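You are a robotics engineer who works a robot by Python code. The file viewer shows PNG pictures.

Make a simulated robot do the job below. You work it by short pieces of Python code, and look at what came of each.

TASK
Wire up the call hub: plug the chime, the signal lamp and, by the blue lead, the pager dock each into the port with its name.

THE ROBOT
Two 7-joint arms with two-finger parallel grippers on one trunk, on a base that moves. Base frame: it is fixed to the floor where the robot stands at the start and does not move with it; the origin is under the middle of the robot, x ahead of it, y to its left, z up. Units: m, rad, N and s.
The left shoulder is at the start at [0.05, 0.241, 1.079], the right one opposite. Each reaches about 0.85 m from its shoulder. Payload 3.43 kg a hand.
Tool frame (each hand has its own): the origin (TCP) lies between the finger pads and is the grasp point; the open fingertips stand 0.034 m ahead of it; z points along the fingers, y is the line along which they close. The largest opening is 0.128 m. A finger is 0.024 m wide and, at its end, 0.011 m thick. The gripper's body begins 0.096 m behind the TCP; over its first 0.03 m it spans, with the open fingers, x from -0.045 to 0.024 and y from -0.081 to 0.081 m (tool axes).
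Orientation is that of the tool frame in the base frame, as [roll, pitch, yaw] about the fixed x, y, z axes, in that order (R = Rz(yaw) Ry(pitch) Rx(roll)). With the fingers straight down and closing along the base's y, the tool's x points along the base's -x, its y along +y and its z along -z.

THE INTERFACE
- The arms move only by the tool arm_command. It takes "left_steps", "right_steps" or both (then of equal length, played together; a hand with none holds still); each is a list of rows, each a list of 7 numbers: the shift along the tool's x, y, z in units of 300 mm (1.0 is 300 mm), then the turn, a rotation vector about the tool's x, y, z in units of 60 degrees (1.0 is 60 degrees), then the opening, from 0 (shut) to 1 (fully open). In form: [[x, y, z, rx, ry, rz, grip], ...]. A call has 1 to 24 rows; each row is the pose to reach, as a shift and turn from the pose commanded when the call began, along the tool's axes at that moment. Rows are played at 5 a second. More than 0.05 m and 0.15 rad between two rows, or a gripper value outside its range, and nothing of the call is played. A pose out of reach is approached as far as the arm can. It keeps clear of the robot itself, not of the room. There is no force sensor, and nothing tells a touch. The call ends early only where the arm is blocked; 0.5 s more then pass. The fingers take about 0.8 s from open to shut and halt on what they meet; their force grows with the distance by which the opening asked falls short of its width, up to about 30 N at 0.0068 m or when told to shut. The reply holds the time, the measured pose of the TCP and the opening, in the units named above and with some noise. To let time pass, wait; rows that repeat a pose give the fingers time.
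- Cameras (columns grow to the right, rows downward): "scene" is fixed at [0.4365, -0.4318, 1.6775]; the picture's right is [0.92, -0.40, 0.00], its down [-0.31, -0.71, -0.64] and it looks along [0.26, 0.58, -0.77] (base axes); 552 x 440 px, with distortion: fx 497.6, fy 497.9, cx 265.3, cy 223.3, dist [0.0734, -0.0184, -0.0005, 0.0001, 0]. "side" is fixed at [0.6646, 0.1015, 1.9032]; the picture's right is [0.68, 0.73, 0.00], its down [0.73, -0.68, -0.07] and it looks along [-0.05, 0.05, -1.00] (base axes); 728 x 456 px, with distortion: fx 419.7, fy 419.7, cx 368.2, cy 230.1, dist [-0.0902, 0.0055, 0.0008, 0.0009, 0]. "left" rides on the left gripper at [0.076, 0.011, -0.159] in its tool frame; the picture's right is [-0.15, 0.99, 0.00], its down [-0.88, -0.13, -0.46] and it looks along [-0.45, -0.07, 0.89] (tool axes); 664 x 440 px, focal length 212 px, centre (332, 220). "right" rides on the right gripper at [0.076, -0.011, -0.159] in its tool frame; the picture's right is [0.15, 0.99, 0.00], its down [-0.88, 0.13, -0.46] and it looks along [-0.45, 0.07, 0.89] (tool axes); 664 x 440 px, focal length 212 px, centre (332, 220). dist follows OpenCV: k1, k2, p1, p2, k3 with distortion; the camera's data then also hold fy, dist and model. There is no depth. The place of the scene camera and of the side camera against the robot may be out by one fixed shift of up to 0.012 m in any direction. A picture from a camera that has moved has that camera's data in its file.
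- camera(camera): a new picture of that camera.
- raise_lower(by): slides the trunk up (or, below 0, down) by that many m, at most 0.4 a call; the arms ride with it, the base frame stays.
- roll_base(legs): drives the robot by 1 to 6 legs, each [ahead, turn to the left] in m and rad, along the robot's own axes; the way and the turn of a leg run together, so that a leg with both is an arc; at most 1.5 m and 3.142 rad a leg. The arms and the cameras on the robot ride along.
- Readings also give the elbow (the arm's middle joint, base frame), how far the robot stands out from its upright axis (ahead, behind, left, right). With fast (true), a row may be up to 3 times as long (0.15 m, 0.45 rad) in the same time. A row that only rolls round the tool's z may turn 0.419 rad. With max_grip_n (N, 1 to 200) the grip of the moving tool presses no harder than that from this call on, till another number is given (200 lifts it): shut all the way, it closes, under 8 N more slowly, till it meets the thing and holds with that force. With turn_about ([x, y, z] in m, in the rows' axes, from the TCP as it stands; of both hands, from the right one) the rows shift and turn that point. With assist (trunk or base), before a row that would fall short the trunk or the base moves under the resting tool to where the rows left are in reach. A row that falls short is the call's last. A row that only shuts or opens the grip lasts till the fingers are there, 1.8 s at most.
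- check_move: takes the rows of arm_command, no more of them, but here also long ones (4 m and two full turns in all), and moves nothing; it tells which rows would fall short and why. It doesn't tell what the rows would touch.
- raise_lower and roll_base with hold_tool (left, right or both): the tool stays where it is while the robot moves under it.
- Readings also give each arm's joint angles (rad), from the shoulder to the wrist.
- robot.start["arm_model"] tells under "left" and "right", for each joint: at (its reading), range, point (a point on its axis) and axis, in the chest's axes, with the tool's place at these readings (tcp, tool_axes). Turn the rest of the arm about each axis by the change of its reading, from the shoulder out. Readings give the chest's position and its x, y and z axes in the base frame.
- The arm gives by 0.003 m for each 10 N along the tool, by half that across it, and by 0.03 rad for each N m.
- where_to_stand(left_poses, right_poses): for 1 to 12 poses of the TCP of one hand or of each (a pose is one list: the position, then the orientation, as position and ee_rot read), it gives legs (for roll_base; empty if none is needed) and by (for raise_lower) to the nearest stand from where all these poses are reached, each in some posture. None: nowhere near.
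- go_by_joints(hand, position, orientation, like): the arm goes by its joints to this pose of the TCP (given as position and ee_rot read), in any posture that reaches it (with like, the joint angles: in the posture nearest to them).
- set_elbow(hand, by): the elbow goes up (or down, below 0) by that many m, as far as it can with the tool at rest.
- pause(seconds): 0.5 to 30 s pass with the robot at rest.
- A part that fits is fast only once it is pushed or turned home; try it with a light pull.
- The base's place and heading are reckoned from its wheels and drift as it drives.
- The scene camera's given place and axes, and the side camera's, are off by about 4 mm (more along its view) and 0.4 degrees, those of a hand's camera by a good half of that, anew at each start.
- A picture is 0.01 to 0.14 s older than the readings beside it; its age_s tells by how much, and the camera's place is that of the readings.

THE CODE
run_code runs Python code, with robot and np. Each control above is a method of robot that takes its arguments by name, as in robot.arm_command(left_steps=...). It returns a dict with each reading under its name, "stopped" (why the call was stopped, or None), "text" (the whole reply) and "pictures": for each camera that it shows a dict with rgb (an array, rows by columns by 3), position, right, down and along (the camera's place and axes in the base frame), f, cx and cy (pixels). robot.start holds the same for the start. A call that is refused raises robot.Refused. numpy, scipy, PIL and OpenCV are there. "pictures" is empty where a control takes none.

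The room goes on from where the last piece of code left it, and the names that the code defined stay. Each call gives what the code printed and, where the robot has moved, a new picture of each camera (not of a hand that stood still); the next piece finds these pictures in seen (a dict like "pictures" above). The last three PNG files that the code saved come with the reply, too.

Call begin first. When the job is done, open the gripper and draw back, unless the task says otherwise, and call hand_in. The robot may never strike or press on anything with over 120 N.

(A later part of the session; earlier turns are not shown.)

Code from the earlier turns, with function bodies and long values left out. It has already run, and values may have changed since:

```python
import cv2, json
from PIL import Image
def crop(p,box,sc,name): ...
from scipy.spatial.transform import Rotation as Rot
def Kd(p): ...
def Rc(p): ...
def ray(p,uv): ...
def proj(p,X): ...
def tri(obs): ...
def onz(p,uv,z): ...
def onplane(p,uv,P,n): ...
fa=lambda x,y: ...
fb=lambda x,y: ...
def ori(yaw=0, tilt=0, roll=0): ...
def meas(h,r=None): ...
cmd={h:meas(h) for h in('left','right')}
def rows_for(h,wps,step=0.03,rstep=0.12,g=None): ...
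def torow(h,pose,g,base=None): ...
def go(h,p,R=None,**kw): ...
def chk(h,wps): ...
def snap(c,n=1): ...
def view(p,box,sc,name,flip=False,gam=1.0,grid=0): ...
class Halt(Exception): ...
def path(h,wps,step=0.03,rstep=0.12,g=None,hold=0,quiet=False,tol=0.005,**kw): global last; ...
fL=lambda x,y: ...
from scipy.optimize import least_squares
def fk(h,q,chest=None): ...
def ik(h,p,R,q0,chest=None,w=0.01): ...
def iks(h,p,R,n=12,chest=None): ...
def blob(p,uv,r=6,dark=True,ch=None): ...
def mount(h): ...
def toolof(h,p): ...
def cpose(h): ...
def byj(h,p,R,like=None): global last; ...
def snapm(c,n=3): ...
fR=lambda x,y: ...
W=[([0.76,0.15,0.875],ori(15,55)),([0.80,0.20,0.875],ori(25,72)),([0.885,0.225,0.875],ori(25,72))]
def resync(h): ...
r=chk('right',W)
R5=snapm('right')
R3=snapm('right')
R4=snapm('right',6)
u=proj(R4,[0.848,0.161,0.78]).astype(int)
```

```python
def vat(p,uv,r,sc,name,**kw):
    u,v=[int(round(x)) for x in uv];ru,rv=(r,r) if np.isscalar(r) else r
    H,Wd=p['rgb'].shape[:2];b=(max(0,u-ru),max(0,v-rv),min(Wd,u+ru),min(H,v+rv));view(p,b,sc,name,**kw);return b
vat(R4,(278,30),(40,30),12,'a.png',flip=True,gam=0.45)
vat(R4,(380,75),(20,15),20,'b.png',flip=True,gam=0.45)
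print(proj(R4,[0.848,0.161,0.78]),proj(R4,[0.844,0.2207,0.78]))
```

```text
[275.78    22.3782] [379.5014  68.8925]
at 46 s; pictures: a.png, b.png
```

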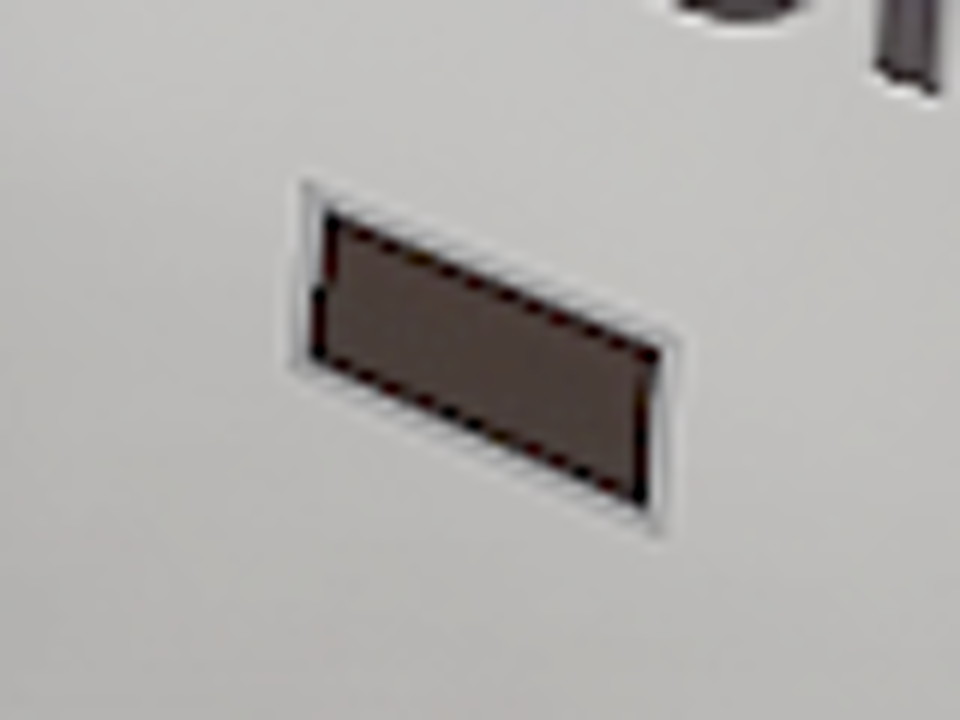

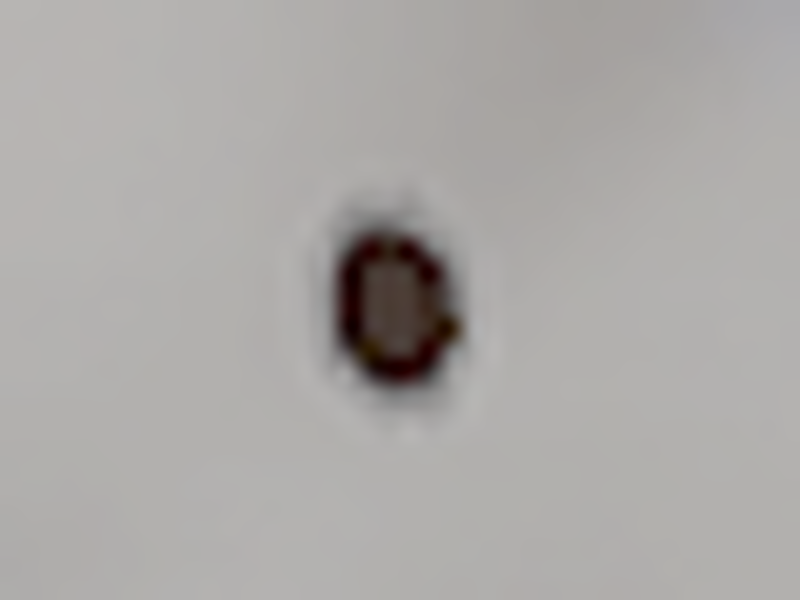

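```python
VR=[R3,R4,R5];VL=[]
go('right',[0.78,0.19,0.875],ori(25,65),quiet=True)
for p,o in [([0.76,0.20,0.86],ori(40,45)),([0.78,0.10,0.88],ori(20,30)),([0.78,0.08,0.86],ori(0,55)),([0.78,0.04,0.86],ori(-15,45)),([0.77,0.0,0.84],ori(35,55)),([0.78,-0.03,0.85],ori(10,20))]:
    go('right',p,o);VR.append(snapm('right'))
go('right',[0.66,-0.15,0.92],ori(20,30))
for p,o in [([0.74,0.38,0.88],ori(-10,30)),([0.77,0.30,0.86],ori(-30,50)),([0.78,0.25,0.87],ori(4,60)),([0.77,0.25,0.85],ori(25,35)),([0.79,0.2,0.88],ori(0,15)),([0.78,0.12,0.86],ori(-20,45))]:
    go('left',p,o,g=0.0);VL.append(snapm('left'))
```

```text
right at [0.7599 0.2001 0.8595] err mm [-0.1  0.1 -0.5] deg [ 0.11 -0.1  -0.18] w 0.0 q [ 1.88 -0.09 -1.88  1.52 -1.99  0.83 -1.92] elb [0.5919, -0.1941, 1.1067]
right at [0.7804 0.0996 0.8804] err mm [ 0.4 -0.4  0.4] deg [-0.16  0.22 -0.13] w 0.0 q [ 1.96  0.02 -1.83  1.46 -1.63  1.13 -1.98] elb [0.5913, -0.2282, 1.1368]
right at [0.7803 0.0813 0.8595] err mm [ 0.3  1.3 -0.5] deg [-0.02 -0.06  0.01] w 0.0 q [ 2.01 -0.12 -2.04  1.71 -2.16  1.31 -1.1 ] elb [0.5777, -0.182, 1.1415]
right at [0.7796 0.0395 0.8596] err mm [-0.4 -0.5 -0.4] deg [ 0.19 -0.03  0.14] w 0.0 q [ 1.99 -0.08 -1.97  1.6  -1.91  1.41 -1.14] elb [0.5837, -0.1942, 1.1388]
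right at [0.768  0.0005 0.8392] err mm [-2.   0.5 -0.8] deg [-0.03 -0.1   0.09] w 0.0 q [ 1.97  0.5  -2.16  2.09 -2.64  0.72 -1.47] elb [0.5631, -0.3724, 1.118]
right at [ 0.78   -0.0297  0.8495] err mm [ 0.   0.3 -0.5] deg [ 0.02  0.01 -0.1 ] w 0.0 q [ 2.09  0.25 -2.08  1.62 -1.38  1.05 -2.02] elb [0.5683, -0.2972, 1.1624]
right at [ 0.6602 -0.1504  0.9194] err mm [ 0.2 -0.4 -0.6] deg [ 0.12 -0.1   0.02] w 0.0 q [ 2.47  0.88 -2.11  2.34 -1.51  1.06 -2.07] elb [0.4399, -0.4665, 1.1771]
left at [0.7396 0.3798 0.8788] err mm [-0.4 -0.2 -1.2] deg [0.12 0.25 0.04] w 0.0001 q [ 1.87  1.4  -1.68  1.97  1.48 -1.24  0.42] elb [0.3655, 0.546, 1.0352]
left at [0.7697 0.2997 0.8585] err mm [-0.3 -0.3 -1.5] deg [-0.04  0.2   0.13] w 0.0001 q [ 1.68  1.43 -1.71  2.05  1.46 -0.67  0.15] elb [0.3565, 0.5478, 1.025]
left at [0.7812 0.2503 0.8697] err mm [ 1.2  0.3 -0.3] deg [ 0.14 -0.15  0.04] w 0.0001 q [ 1.61  1.09 -1.73  2.32  0.44 -1.28  1.53] elb [0.4572, 0.5056, 1.0228]
left at [0.7696 0.2493 0.8482] err mm [-0.4 -0.7 -1.8] deg [-0.07  0.09  0.11] w 0.0001 q [ 1.69  0.84 -1.63  2.03  1.04 -1.59  1.62] elb [0.5178, 0.4622, 1.0463]
left at [0.7902 0.1993 0.8796] err mm [ 0.2 -0.7 -0.4] deg [-0.09 -0.18 -0.17] w 0.0001 q [ 1.73  0.71 -1.52  1.66  1.49 -1.56  0.94] elb [0.5414, 0.4318, 1.0613]
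left at [0.7805 0.1193 0.8597] err mm [ 0.5 -0.7 -0.3] deg [ 0.18 -0.04 -0.07] w 0.0001 q [ 1.57  0.83 -1.57  2.12  0.9  -1.14  1.08] elb [0.5182, 0.4618, 1.0275]
at 73 s; pictures: scene, right, left, side
```

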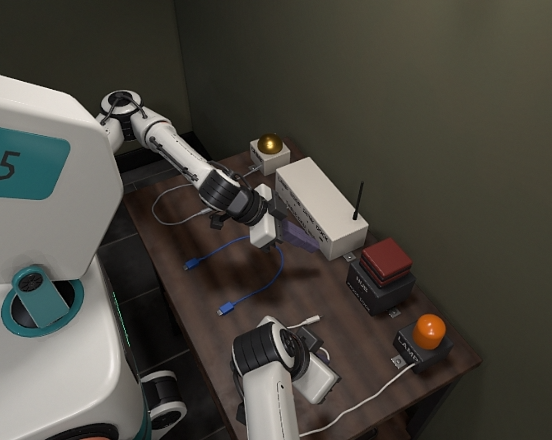

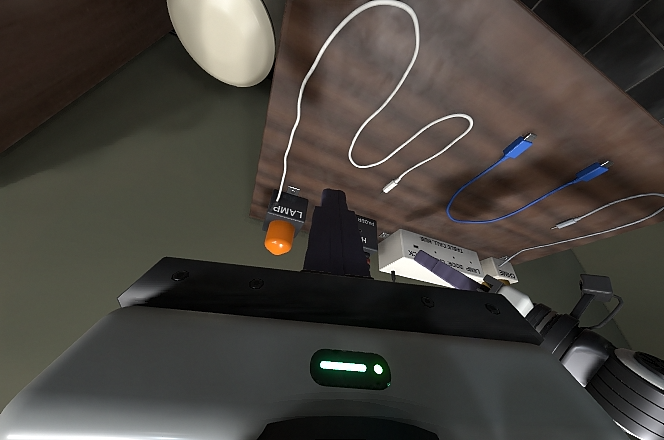

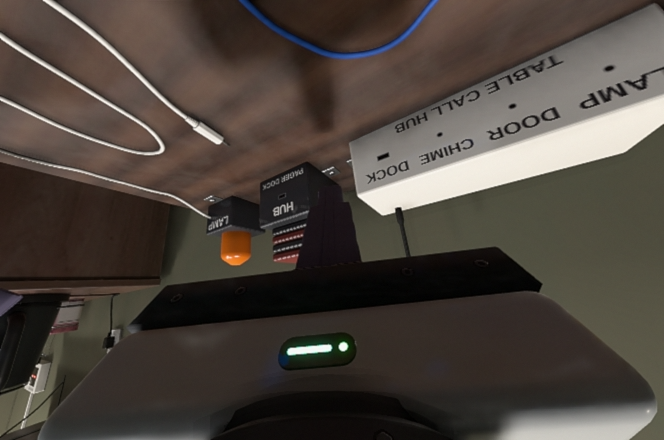

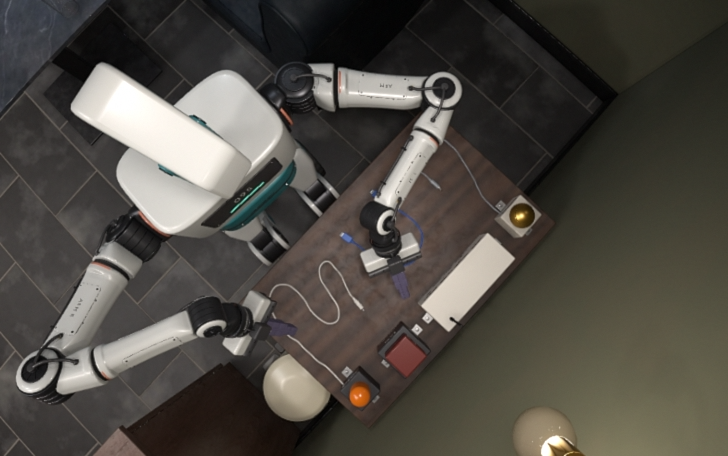

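```python
yaw0=np.radians(4.1);NX=np.array([np.cos(yaw0),np.sin(yaw0),0]);NY=np.array([-np.sin(yaw0),np.cos(yaw0),0]);NZ=np.array([0,0,1.])
PORT={'LAMP':np.array([0.835,0.3405,0.78]),'DOOR':np.array([0.839,0.2806,0.78]),'CHIME':np.array([0.8435,0.2207,0.78]),'DOCK':np.array([0.848,0.161,0.78]),'HUB':np.array([0.862,0.006,0.78])}
def warp(p,C,ax,ay,hw,hh,res=0.0002):
    a=np.arange(-hw,hw+res/2,res);b=np.arange(-hh,hh+res/2,res);A,B=np.meshgrid(a,b)
    X=C+A[...,None]*ax+B[...,None]*ay
    c=(X.reshape(-1,3)-p['position'])@Rc(p).T
    if 'dist' in p: uv=proj(p,X.reshape(-1,3))
    else: uv=np.c_[p['f']*c[:,0]/c[:,2]+p['cx'],p['f']*c[:,1]/c[:,2]+p['cy']]
    uv=uv.reshape(*A.shape,2).astype(np.float32)
    return cv2.remap(p['rgb'],uv[...,0],uv[...,1],cv2.INTER_CUBIC),X
from scipy import ndimage as ndi
def findport(p,name,C=None):
    C=PORT[name] if C is None else C
    im,X=warp(p,C,-NY,-NZ,0.014,0.010)
    g=im.astype(float).mean(2);bg=np.median(g);sm=ndi.gaussian_filter(g,3)
    if bg<5: return None,im
    mn=sm[15:-15,15:-15].min();th=(bg+mn)/2
    lab,n=ndi.label(g<th);best=None
    for i in range(1,n+1):
        m=lab==i;ar=m.sum()*0.04
        if m[0].any() or m[-1].any() or m[:,0].any() or m[:,-1].any(): continue
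        lo,hi=(6,40) if name in('LAMP','DOOR','CHIME') else (40,110)
        if lo<ar<hi: best=ndi.binary_fill_holes(m)
    if best is None: return None,im
    c=X[best].mean(0);im=im.copy();yy,xx=np.nonzero(best);cv2.circle(im,(int(xx.mean()),int(yy.mean())),2,(255,0,0),-1)
    return proj(p,c),im
OBS=[];tiles=[]
for h,V in(('right',VR),('left',VL)):
    for i,p in enumerate(V):
        row=[]
        for n in PORT:
            uv,im=findport(p,n);row.append(im)
            if uv is not None: OBS.append((h,i,n,uv))
        tiles.append(np.hstack(row))
tiles+=[tiles[0]*0]
Image.fromarray(np.hstack([np.vstack(tiles[:8]),np.vstack(tiles[8:16])])).save('a.png');print(len(OBS))
```

```text
62
at 73 s; pictures: a.png
```

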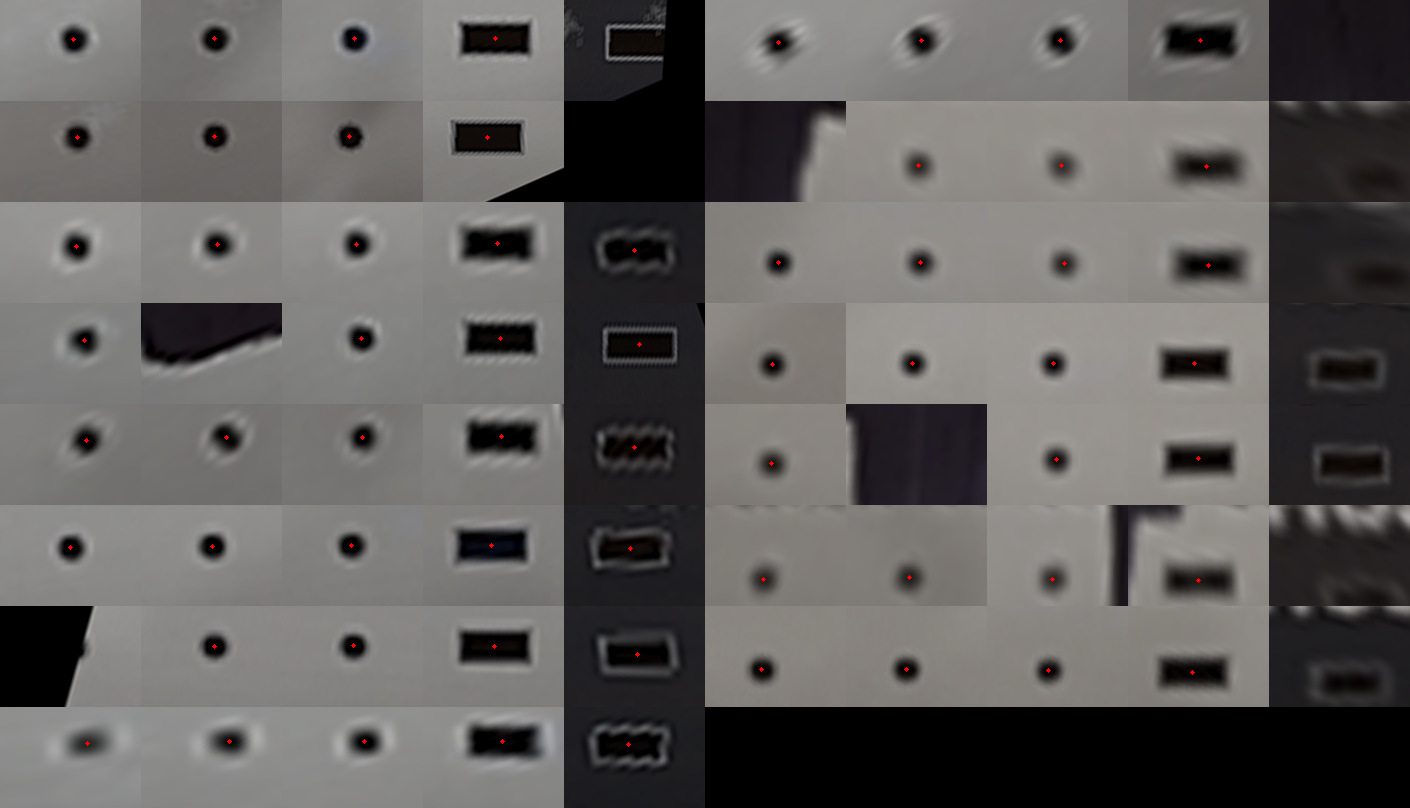

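```python
def adj(p,x):
    R=Rot.from_rotvec(x[3:]).as_matrix()@Rc(p);q=dict(p)
    q['position']=p['position']+Rc(p).T@x[:3];q['right'],q['down'],q['along']=R;return q
def pj(p,X):
    c=(np.array(X)-p['position'])@Rc(p).T;return np.stack([p['f']*c[...,0]/c[...,2]+p['cx'],p['f']*c[...,1]/c[...,2]+p['cy']],-1)
names=list(PORT);VV={'right':VR,'left':VL};vid={(h,i):k for k,(h,i) in enumerate([(h,i) for h in VV for i in range(len(VV[h]))])}
def bres(x,sp=0.0007,sr=0.0015):
    P=x[:15].reshape(5,3);M={'right':x[15:21],'left':x[21:27]};E=x[27:].reshape(-1,6)
    cams={k:adj(VV[k[0]][k[1]],M[k[0]]+E[j]) for k,j in vid.items()}
    r=[(pj(cams[h,i],P[names.index(n)])-uv)/0.2 for h,i,n,uv in OBS]
    return np.r_[np.concatenate(r),(x[15:27].reshape(2,6)/([0.002]*3+[0.004]*3)).ravel(),(E/([sp]*3+[sr]*3)).ravel()]
x0=np.r_[np.array(list(PORT.values())).ravel(),np.zeros(12+6*len(vid))]
so=least_squares(bres,x0,x_scale=0.001)
x=so.x;print(x[:15].reshape(5,3));print('mount',x[15:27].reshape(2,6)*1000);print((x[27:].reshape(-1,6)*1000).round(1))
print('px rms',np.sqrt((so.fun[:2*len(OBS)]**2).mean())*0.2)
cov=np.linalg.inv(so.jac.T@so.jac);print(np.sqrt(np.diag(cov))[:27]*1000)
PP=x[:15].reshape(5,3);d=PP[0]-PP[3];print(np.degrees(np.arctan2(-d[0],d[1])),np.linalg.norm(np.diff(PP[:4],axis=0),axis=1))
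```

```text
[[0.8347 0.342  0.7817]
 [0.8391 0.2822 0.7817]
 [0.8436 0.2225 0.7817]
 [0.848  0.1627 0.7817]
 [0.8595 0.0084 0.7818]]
mount [[ 1.2347 -0.4064  0.1354  1.1941 -2.8171 -1.5734]
 [ 1.3368  1.8876 -0.2913  4.9195 -1.5869 -0.1203]]
[[ 0.1 -0.2  0.5  0.   0.3 -0.1]
 [-0.8  0.2 -1.  -0.2 -0.5  0.2]
 [ 0.1  0.4  0.2  0.6  0.2 -0.4]
 [ 0.6  0.2  0.6  0.6 -1.  -0.2]
 [ 0.4 -0.1 -0.5 -0.2 -0.8 -0.2]
 [-0.5 -0.  -0.3 -0.2  1.  -0.6]
 [ 0.1 -0.1  0.2  0.1 -0.4  0.9]
 [ 0.3 -0.4  0.1 -0.6 -0.  -0.1]
 [-0.1  0.1  0.2 -0.1  0.7  0.2]
 [-0.1 -0.2  0.1 -0.3 -0.  -0.2]
 [ 0.6 -0.4 -0.1 -0.5 -0.9  0. ]
 [-0.2  0.5 -0.3  0.4  0.2  0.1]
 [-0.1 -0.4  0.2 -0.3  0.3 -0.8]
 [-0.1  0.3 -0.4  0.4 -0.1  0.6]
 [ 0.1  0.4  0.5  0.9  0.2  0.3]]
px rms 0.040040402576048316
[0.7136 0.8449 0.8627 0.6714 0.7782 0.8584 0.6605 0.7456 0.8698 0.6646 0.7337 0.8952 0.8103 0.8422 0.9792 0.7653 0.9036 0.6567 1.8779 1.6727 1.8766 0.8874
 0.9545 0.8032 2.4829 2.0945 1.9762]
4.2462720497605675 [0.0599 0.0599 0.0599]
at 73 s; pictures: none, as the robot has not moved
```

```python
for i,n in enumerate(names): PORT[n]=PP[i].copy()
MX={'right':x[15:21].copy(),'left':x[21:27].copy()}
yaw0=np.radians(4.25);NX=np.array([np.cos(yaw0),np.sin(yaw0),0]);NY=np.array([-np.sin(yaw0),np.cos(yaw0),0])
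def shot(h,n=3,wait=True):
    p=snapm(h,n) if wait else snap(h,n)
    q=adj(p,MX[h]);q['tool']=toolof(h,p);return q
path('left',[([0.72,0.25,0.87],ori(-10,30)),([0.66,0.39,0.82],ori(-40,30))],g=0.6);Ga=shot('left')
go('left',[0.66,0.39,0.81],ori(50,15));Gb=shot('left')
go('left',[0.655,0.387,0.80],ori(8,0));Gc=shot('left')
go('right',[0.64,0.17,0.83],ori(80,55));Gd=shot('right')
tiles=[]
for p in (Ga,Gb,Gc,Gd):
    im,X=warp(p,np.array([0.645,0.387,0.746]),np.array([0,-1.,0]),np.array([-1.,0,0]),0.025,0.045,0.0001*1.25);tiles.append(im)
Image.fromarray((255*(np.hstack(tiles)/255.)**0.7).astype(np.uint8)).save('a.png')
print(vat(Gd,proj(Gd,[0.655,0.387,0.80]),(70,70),6,'b.png',flip=True,gam=0.6))
```

```text
left at [0.6602 0.3922 0.8208] err mm [0.2 2.2 0.8] deg [-0.34  0.03 -0.19] w 0.0762 q [ 1.51  1.68 -1.52  2.04  1.78 -1.07 -0.4 ] elb [0.282, 0.5509, 1.0266]
left at [0.6607 0.3911 0.8087] err mm [ 0.7  1.1 -1.3] deg [ 0.3   0.16 -0.15] w 0.0762 q [ 1.55  1.31 -1.5   2.09  1.33 -1.64  1.63] elb [0.3972, 0.537, 1.0224]
left at [0.6565 0.3861 0.8006] err mm [ 1.5 -0.9  0.6] deg [-0.09 -0.01 -0.06] w 0.0762 q [ 1.52  1.31 -1.48  1.9   1.57 -1.61  0.73] elb [0.3932, 0.5375, 1.0245]
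right at [0.6392 0.1703 0.83  ] err mm [-0.8  0.3  0. ] deg [ 0.   -0.02  0.11] w 0.0 q [ 1.83  0.22 -2.04  1.92 -2.29  0.23 -2.19] elb [0.598, -0.2921, 1.0946]
(265, 149, 405, 289)
at 86 s; pictures: scene, right, left, side, a.png, b.png
```

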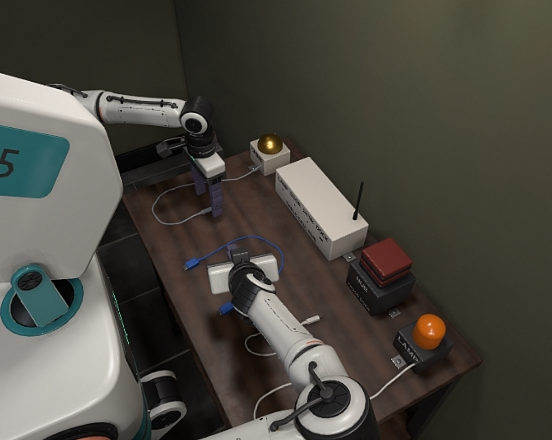

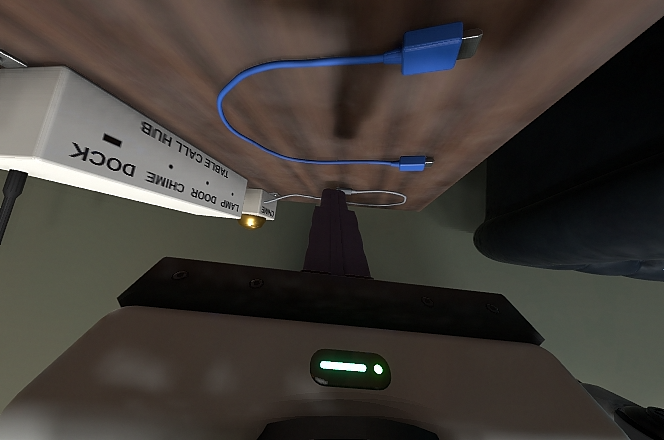

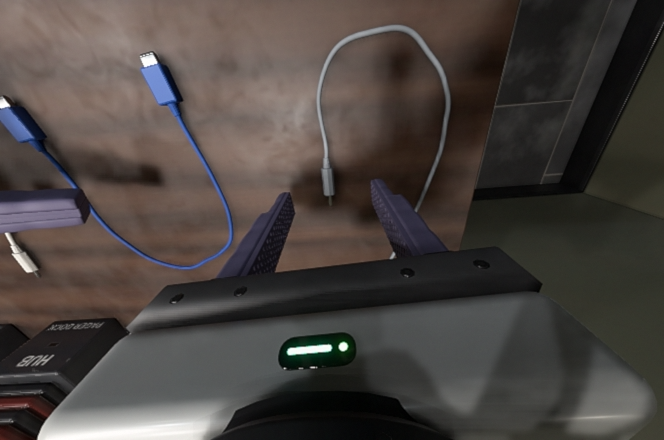

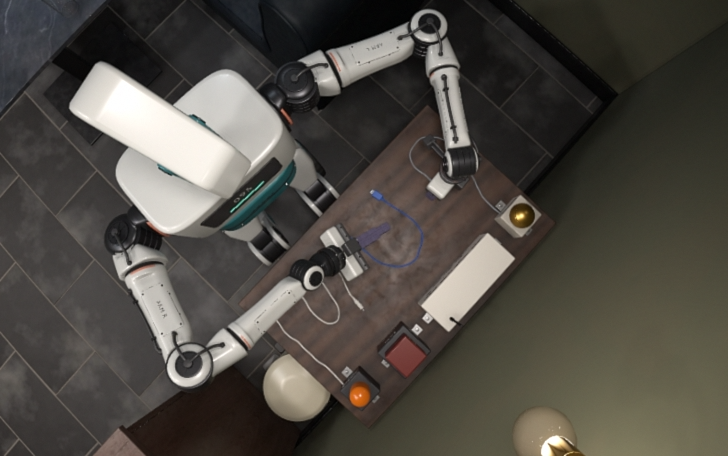

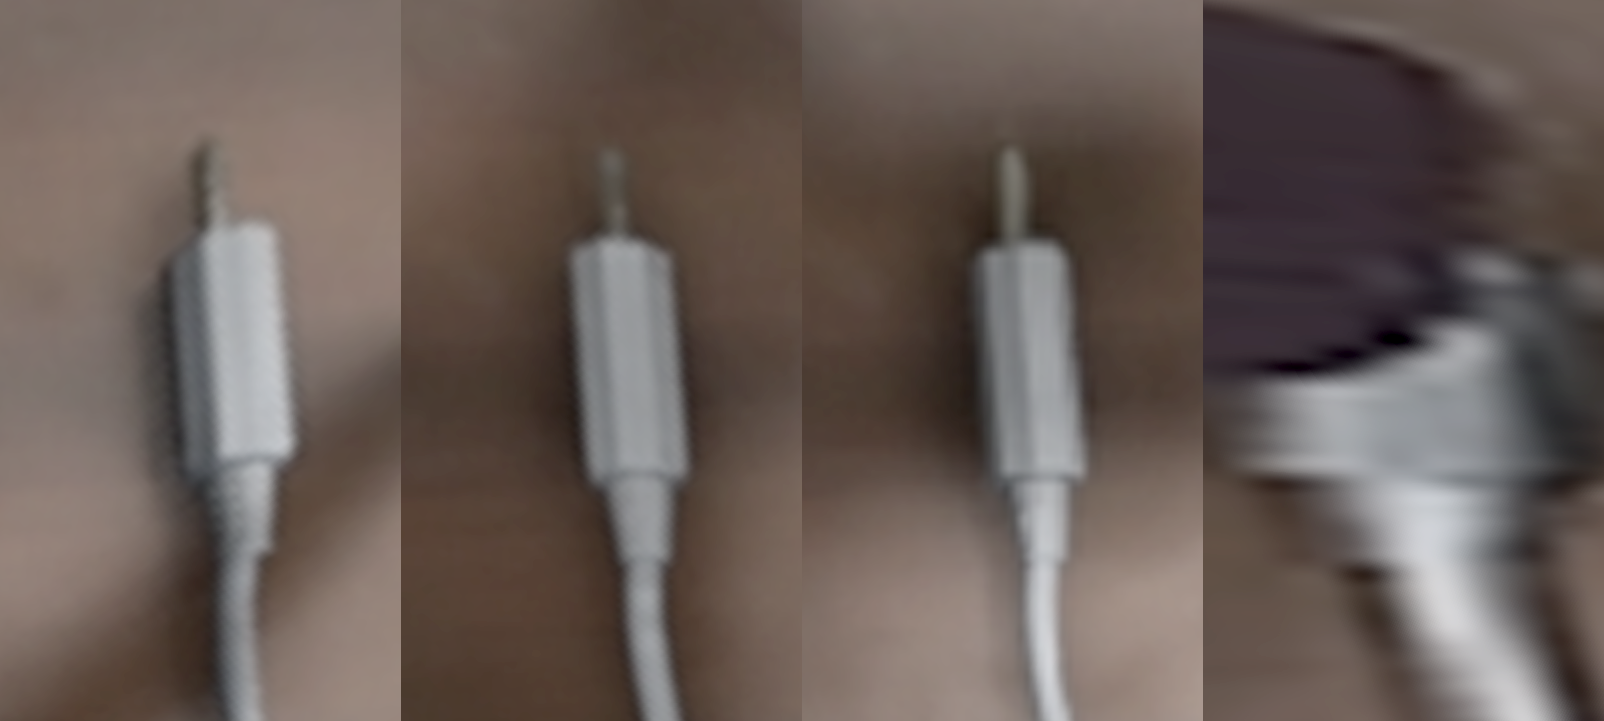

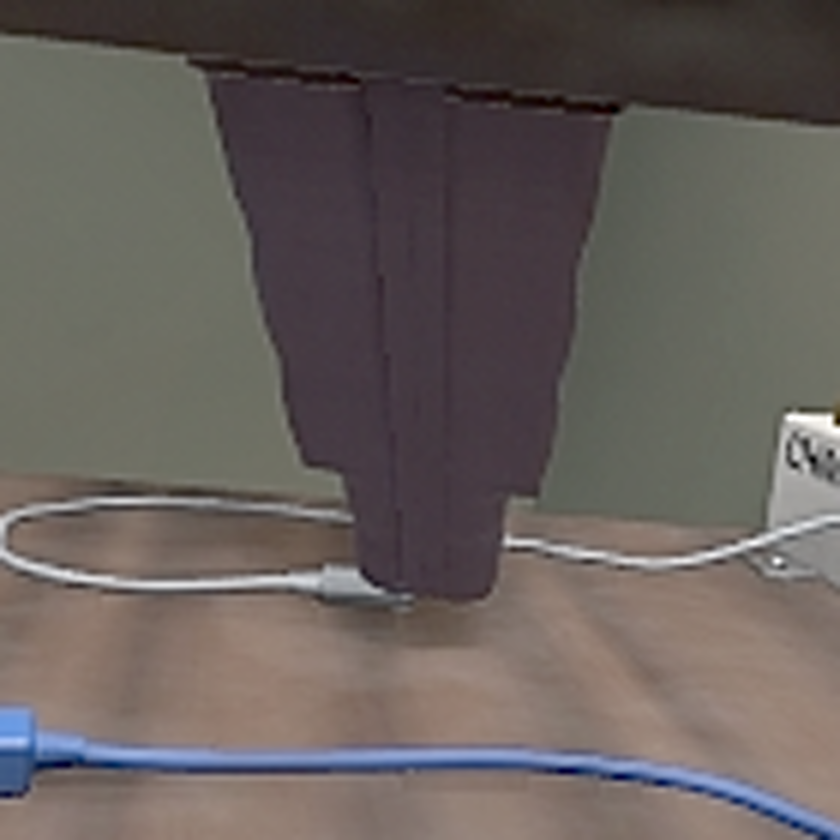

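```python
def w2(C,ax,ay,hw,hh,res,col,row): return np.array(C)+(col*res-hw)*np.array(ax)+(row*res-hh)*np.array(ay)
f=lambda p,c,r:(p,pj(p,w2([0.645,0.387,0.746],[0,-1,0],[-1,0,0],0.025,0.045,0.000125,c,r)))
print(tri([f(Ga,208,142),f(Gb,211,150),f(Gc,208,148)]))
print(tri([f(Ga,245,552),f(Gb,244,560),f(Gc,243,562)]))
go('right',[0.70,0.24,0.815],ori(55,60));Gd=shot('right')
im,X=warp(Gd,np.array([0.65,0.385,0.79]),np.array([1.,0.08,0]),-NZ,0.06,0.06,0.000125)
Image.fromarray((255*(im/255.)**0.6).astype(np.uint8)).save('a.png')
```

```text
(array([0.6718, 0.3859, 0.7457]), array([0.0005, 0.0004, 0.0002]))
(array([0.6202, 0.3816, 0.7462]), array([0.0007, 0.0003, 0.0005]))
right at [0.7005 0.2407 0.8149] err mm [ 0.5  0.7 -0.1] deg [0.13 0.21 0.18] w 0.0 q [ 1.44  0.01 -1.75  1.7  -2.7   0.78 -1.88] elb [0.6049, -0.2204, 0.9831]
at 88 s; pictures: scene, right, side, a.png
```

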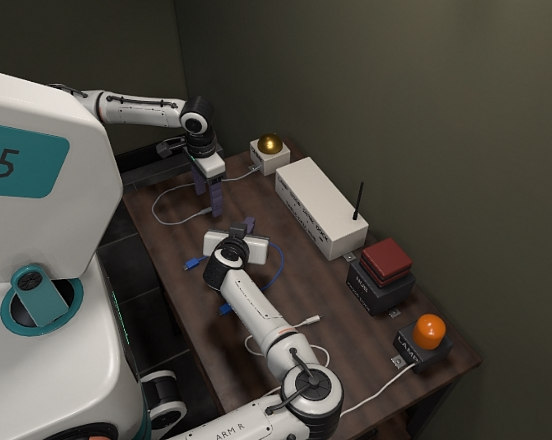

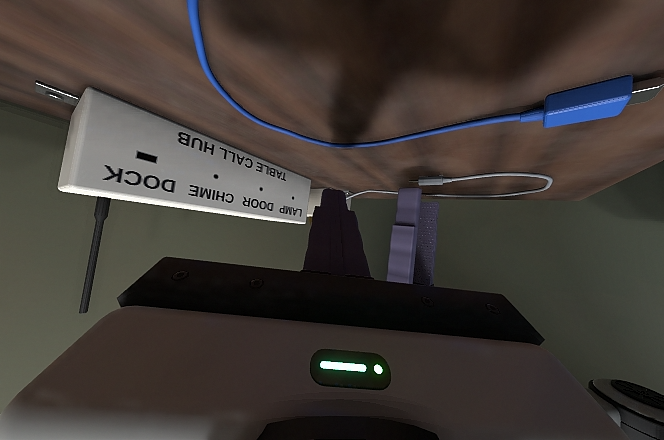

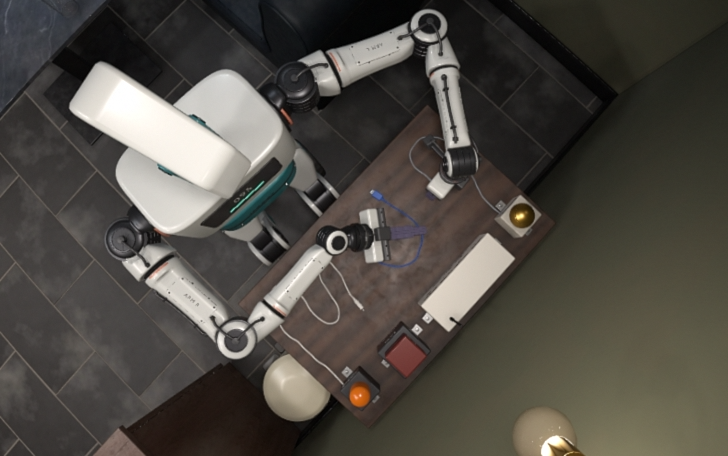

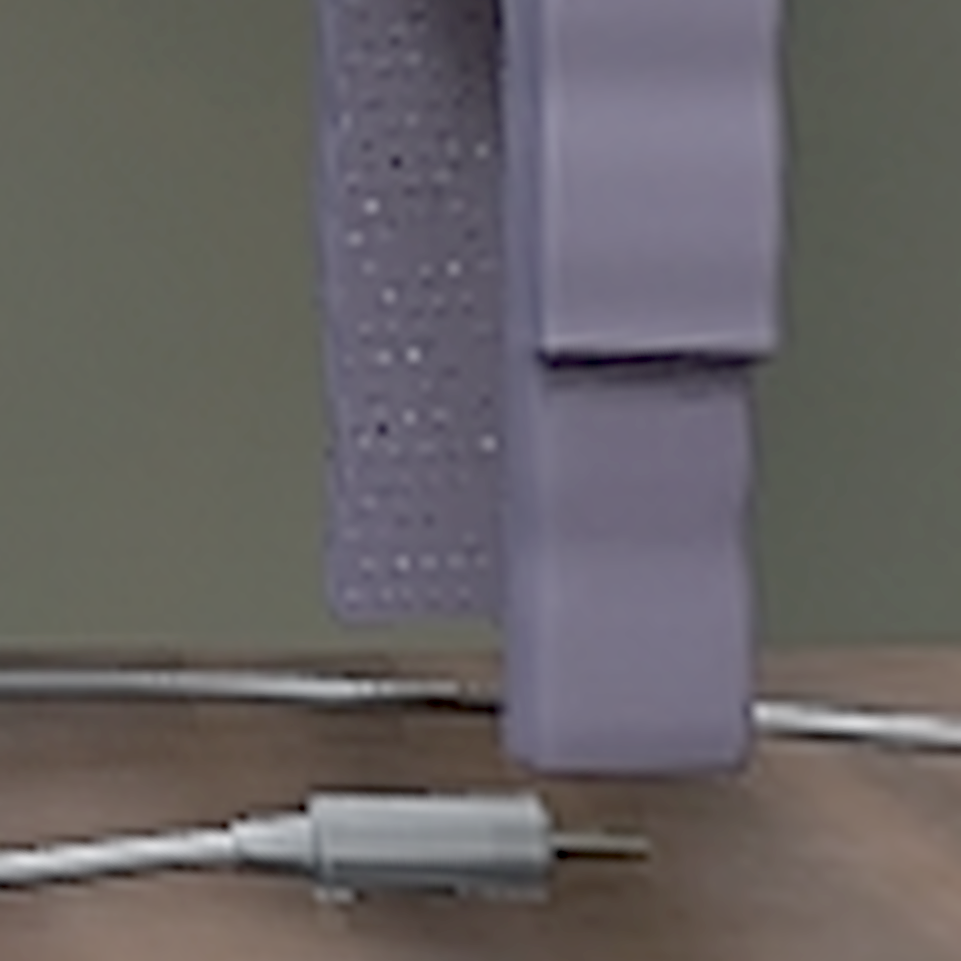

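```python
def dirv(y): return np.array([np.cos(np.radians(y)),np.sin(np.radians(y)),0])
def lat(y): return dirv(y+90)
def sideview(p,C,yaw,hw=0.04,hh=0.025,res=0.0001,gam=0.6,marks=()):
    im,X=warp(p,np.array(C),dirv(yaw),-NZ,hw,hh,res);im=np.ascontiguousarray((255*(im/255.)**gam).astype(np.uint8));return ticks(im,hw,hh,res)
def topview(p,C,yaw,hw=0.04,hh=0.025,res=0.0001,gam=0.6):
    im,X=warp(p,np.array(C),dirv(yaw),-lat(yaw),hw,hh,res);im=np.ascontiguousarray((255*(im/255.)**gam).astype(np.uint8));return ticks(im,hw,hh,res)
def ticks(im,hw,hh,res):
    cx,cy=int(round(hw/res)),int(round(hh/res));st=0.005/res
    for k in range(-int(hw/0.005),int(hw/0.005)+1):
        x=int(round(cx+k*st));cv2.line(im,(x,cy-2),(x,cy+2),(255,255,0),1);cv2.line(im,(x-2,cy),(x+2,cy),(255,255,0),1)
    for k in range(-int(hh/0.005),int(hh/0.005)+1):
        y=int(round(cy+k*st));cv2.line(im,(cx-2,y),(cx+2,y),(255,255,0),1)
    return im
def save(ims,name='a.png',ax=0): Image.fromarray(np.concatenate(ims,ax)).save(name)
gy=4.8;gc=np.array([0.6444,0.3836,0.7455]);gp=gc-0.0025*dirv(gy)
go('left',[gp[0],gp[1],0.80],ori(gy,0),g=0.28,hold=2)
go('left',[gp[0],gp[1],0.7805],None,step=0.008)
a=shot('left');b=shot('right',wait=False);print(a['tool'][0])
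save([topview(a,gc,gy),sideview(b,gc,gy)])
```

```text
left at [0.6429 0.3835 0.7998] err mm [ 1.   0.1 -0.2] deg [-0.04  0.05 -0.13] w 0.0365 q [ 1.51  1.34 -1.48  1.96  1.57 -1.61  0.7 ] elb [0.3864, 0.5392, 1.0243]
left at [0.6425 0.3825 0.78  ] err mm [ 0.6 -0.9 -0.5] deg [-0.04  0.05 -0.13] w 0.0365 q [ 1.47  1.34 -1.49  1.96  1.54 -1.56  0.7 ] elb [0.3856, 0.544, 1.021]
[0.6406 0.3836 0.7811]
at 90 s; pictures: scene, left, side, a.png
```

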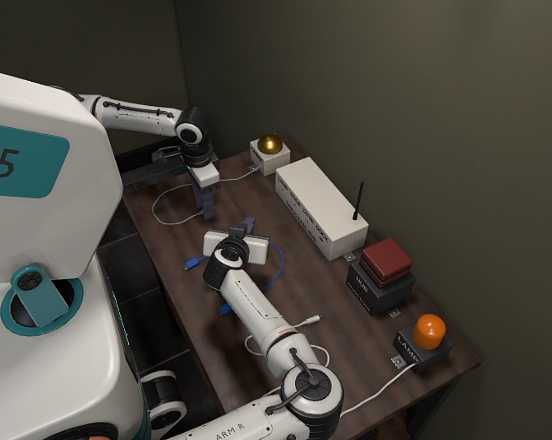

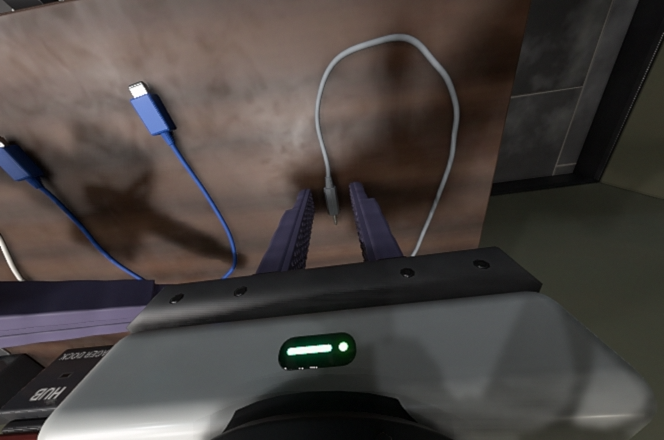

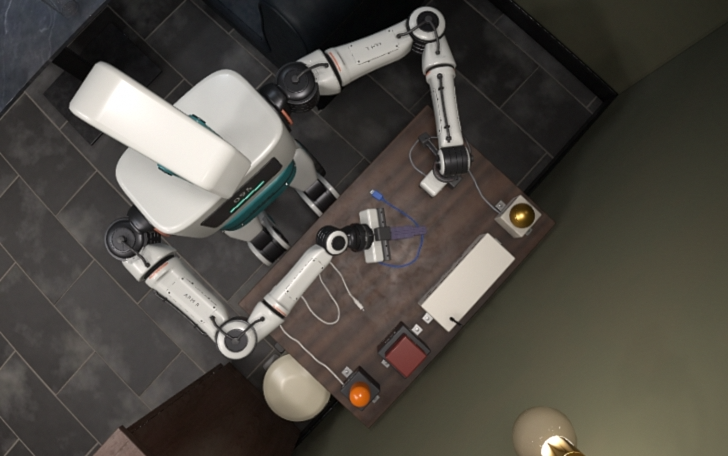

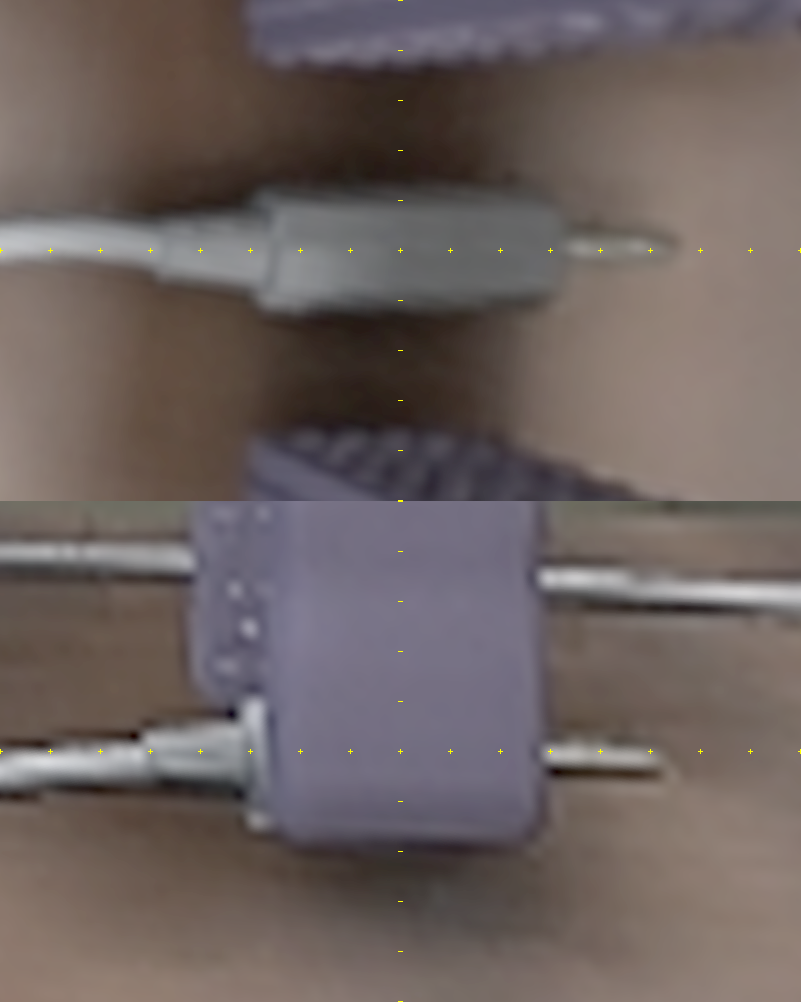

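```python
def setgrip(h,g,n=5,**kw): return path(h,[(cmd[h][0],cmd[h][1])],g=g,hold=n,**kw)
go('left',[gp[0],gp[1],0.7765],None,step=0.004)
setgrip('left',0.11,2,quiet=True)
setgrip('left',0.0,2)
go('left',[gp[0],gp[1],0.815],None,step=0.01)
a=shot('left');b=shot('right',wait=False);print(a['tool'][0])
def tipC(p): return p['tool'][0]+p['tool'][1]@np.array([0,0,0.030])
save([topview(a,tipC(a),gy),sideview(b,tipC(a),gy)])
```

```text
left at [0.6416 0.383  0.7761] err mm [-0.3 -0.4 -0.4] deg [-0.04  0.05 -0.13] w 0.0365 q [ 1.46  1.34 -1.5   1.96  1.54 -1.55  0.7 ] elb [0.3851, 0.5414, 1.0189]
left at [0.6416 0.383  0.776 ] err mm [-0.3 -0.4 -0.5] deg [-0.04  0.05 -0.13] w 0.0106 q [ 1.46  1.34 -1.5   1.96  1.54 -1.55  0.7 ] elb [0.3851, 0.5414, 1.0189]
left at [0.6424 0.3825 0.8141] err mm [ 0.5 -0.9 -0.9] deg [-0.04  0.05 -0.13] w 0.0106 q [ 1.52  1.34 -1.44  1.96  1.59 -1.65  0.7 ] elb [0.3871, 0.5399, 1.0236]
[0.6425 0.3838 0.8155]
at 95 s; pictures: scene, left, side, a.png
```

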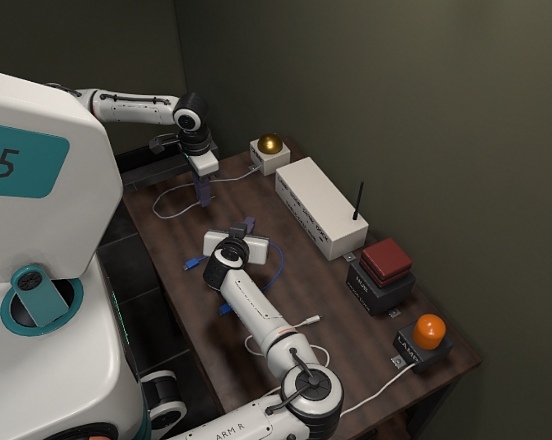

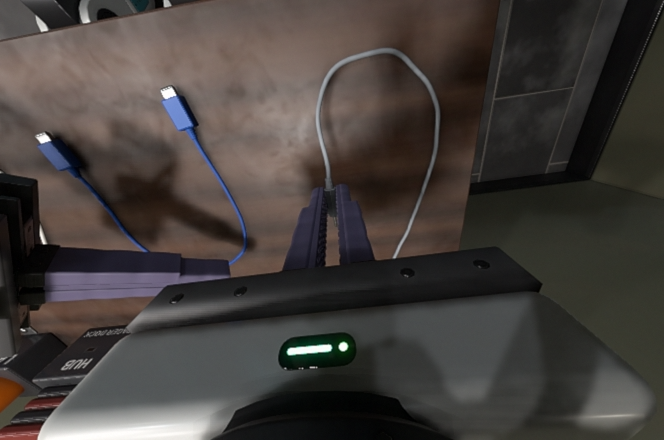

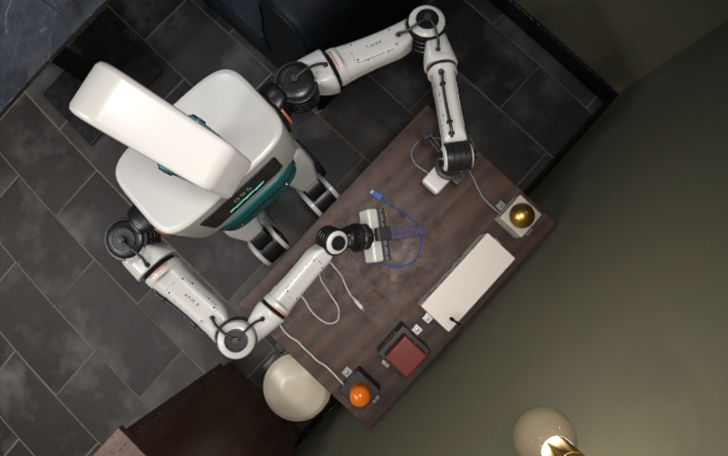

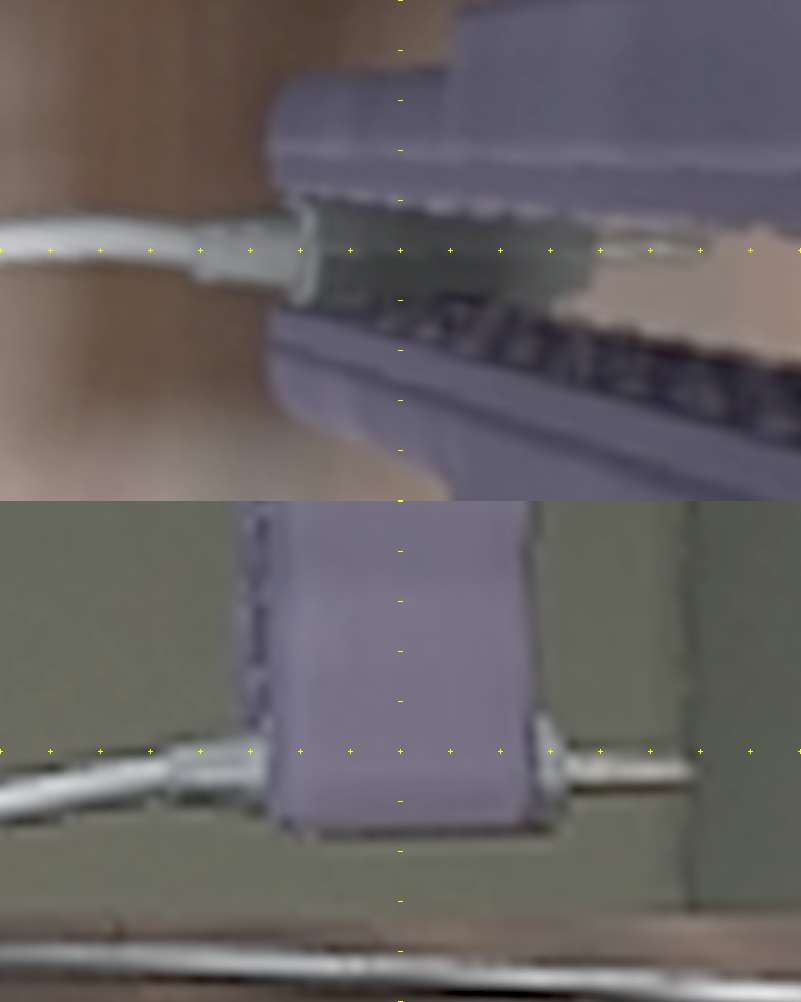

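```python
go('right',[0.66,0.15,0.84],ori(85,62))
go('right',[0.70,0.155,0.83],ori(88,62))
tipT=np.array([-0.0295,0,0.0315])
Rins=ori(4.25,0)
def target(port,gap,R,tipT,dy=0,dz=0): return PORT[port]-gap*NX+dy*NY+dz*NZ-R@tipT
path('left',[([0.70,0.33,0.835],Rins),(target('CHIME',0.04,Rins,tipT)+[0,0,0.01],Rins)],step=0.02)
go('left',target('CHIME',0.006,Rins,tipT),Rins,step=0.01)
def look(port,own='left',obs='right',n=4,**kw):
    a=shot(own,n);b=shot(obs,n,wait=False)
    # centre each view on the port as that picture shows it
    out=[]
    for p,fn,nrm in((a,topview,NZ),(b,sideview,NY)):
        uv,_=findport(p,port)
        C=PORT[port] if uv is None else onplane(p,uv,PORT[port],nrm)
        print('port found' if uv is not None else 'port NOT found',((C-PORT[port])@np.array([NX,NY,NZ]).T*1000).round(2))
        out.append(fn(p,C,4.25,hw=0.035,hh=0.015,res=0.00006))
    save(out);print('tool',a['tool'][0]);return a,b
a,b=look('CHIME')
```

```text
right at [0.6606 0.1496 0.8389] err mm [ 0.6 -0.4 -1.1] deg [0.29 0.12 0.  ] w 0.0 q [ 1.82  0.32 -2.11  1.87 -2.42 -0.03 -2.19] elb [0.5933, -0.3201, 1.0951]
right at [0.701  0.154  0.8301] err mm [ 1.  -1.   0.1] deg [-0.3  -0.09  0.32] w 0.0 q [ 1.89  0.19 -2.26  1.64 -2.42 -0.28 -2.12] elb [0.5932, -0.2801, 1.1136]
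left at [0.7742 0.2176 0.8234] err mm [-0.1  0.3  0.2] deg [-0.07 -0.24  0.02] w 0.0106 q [ 1.56  0.66 -1.46  1.48  1.55 -1.67  0.88] elb [0.5499, 0.4205, 1.0303]
left at [0.8088 0.2198 0.8135] err mm [ 0.6 -0.1  0.3] deg [-0.2  -0.13 -0.09] w 0.0106 q [ 1.54  0.58 -1.46  1.29  1.52 -1.65  0.77] elb [0.5646, 0.3987, 1.0264]
port found [-0.98  0.4   0.  ]
port found [ 0.45 -0.   -0.74]
tool [0.8057 0.2205 0.8138]
at 102 s; pictures: scene, right, left, side, a.png
```

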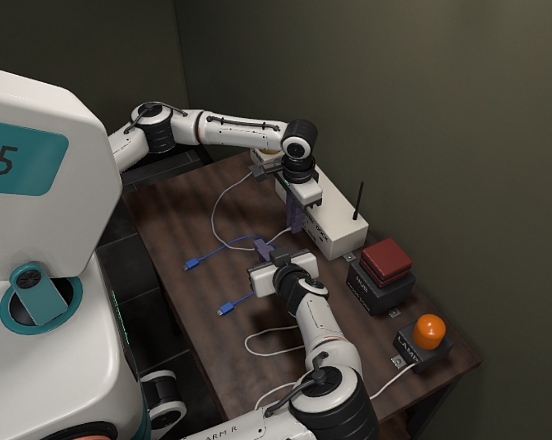

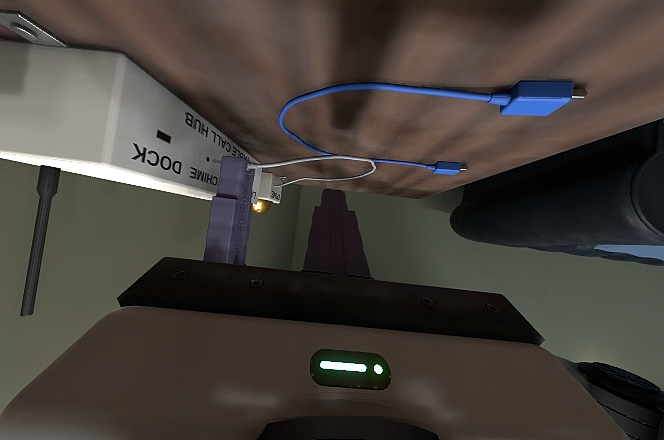

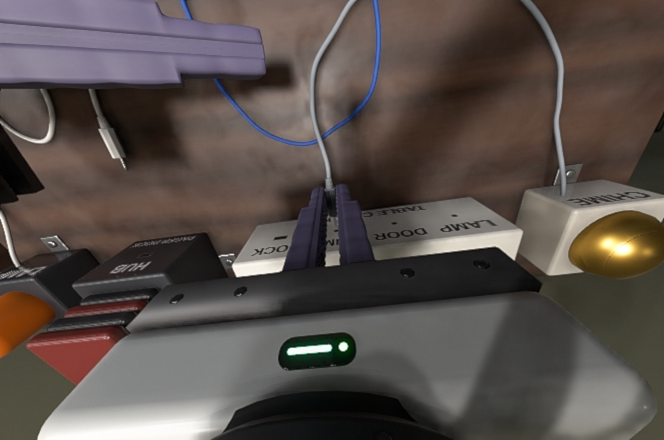

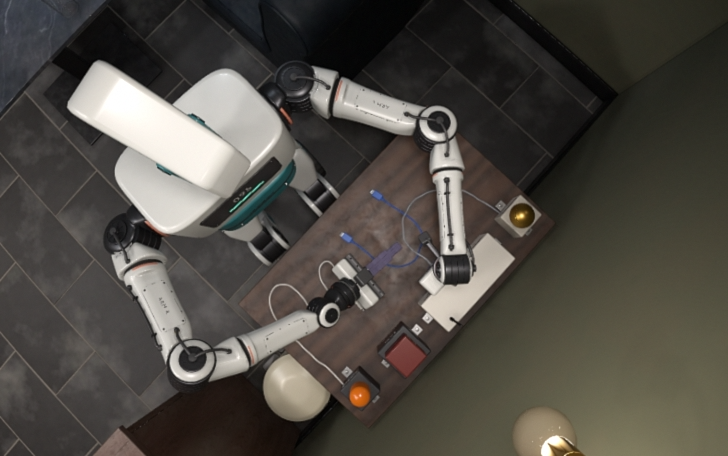

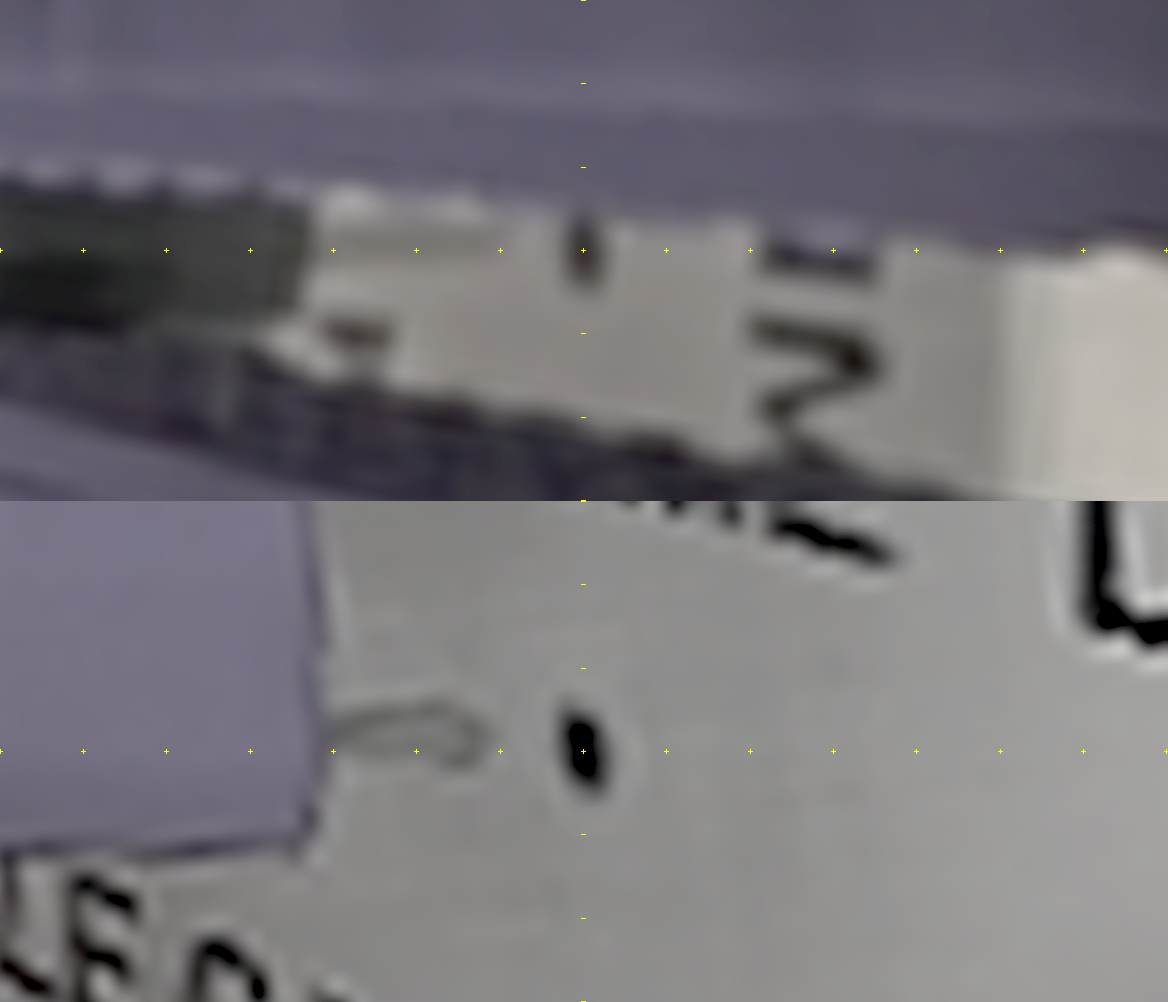

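```python
dy,dz=-0.0003,-0.0008
go('left',target('CHIME',0.0025,Rins,tipT,dy,dz),Rins,step=0.002,hold=2)
a,b=look('CHIME')
```

```text
left at [0.813  0.2199 0.8123] err mm [ 1.3  0.1 -0.1] deg [-0.2  -0.13 -0.09] w 0.0106 q [ 1.54  0.57 -1.46  1.26  1.52 -1.65  0.76] elb [0.5685, 0.3953, 1.0271]
port found [-0.88 -0.77  0.  ]
port found [ 0.44  0.   -0.7 ]
tool [0.8095 0.2197 0.8133]
at 103 s; pictures: scene, left, side, a.png
```

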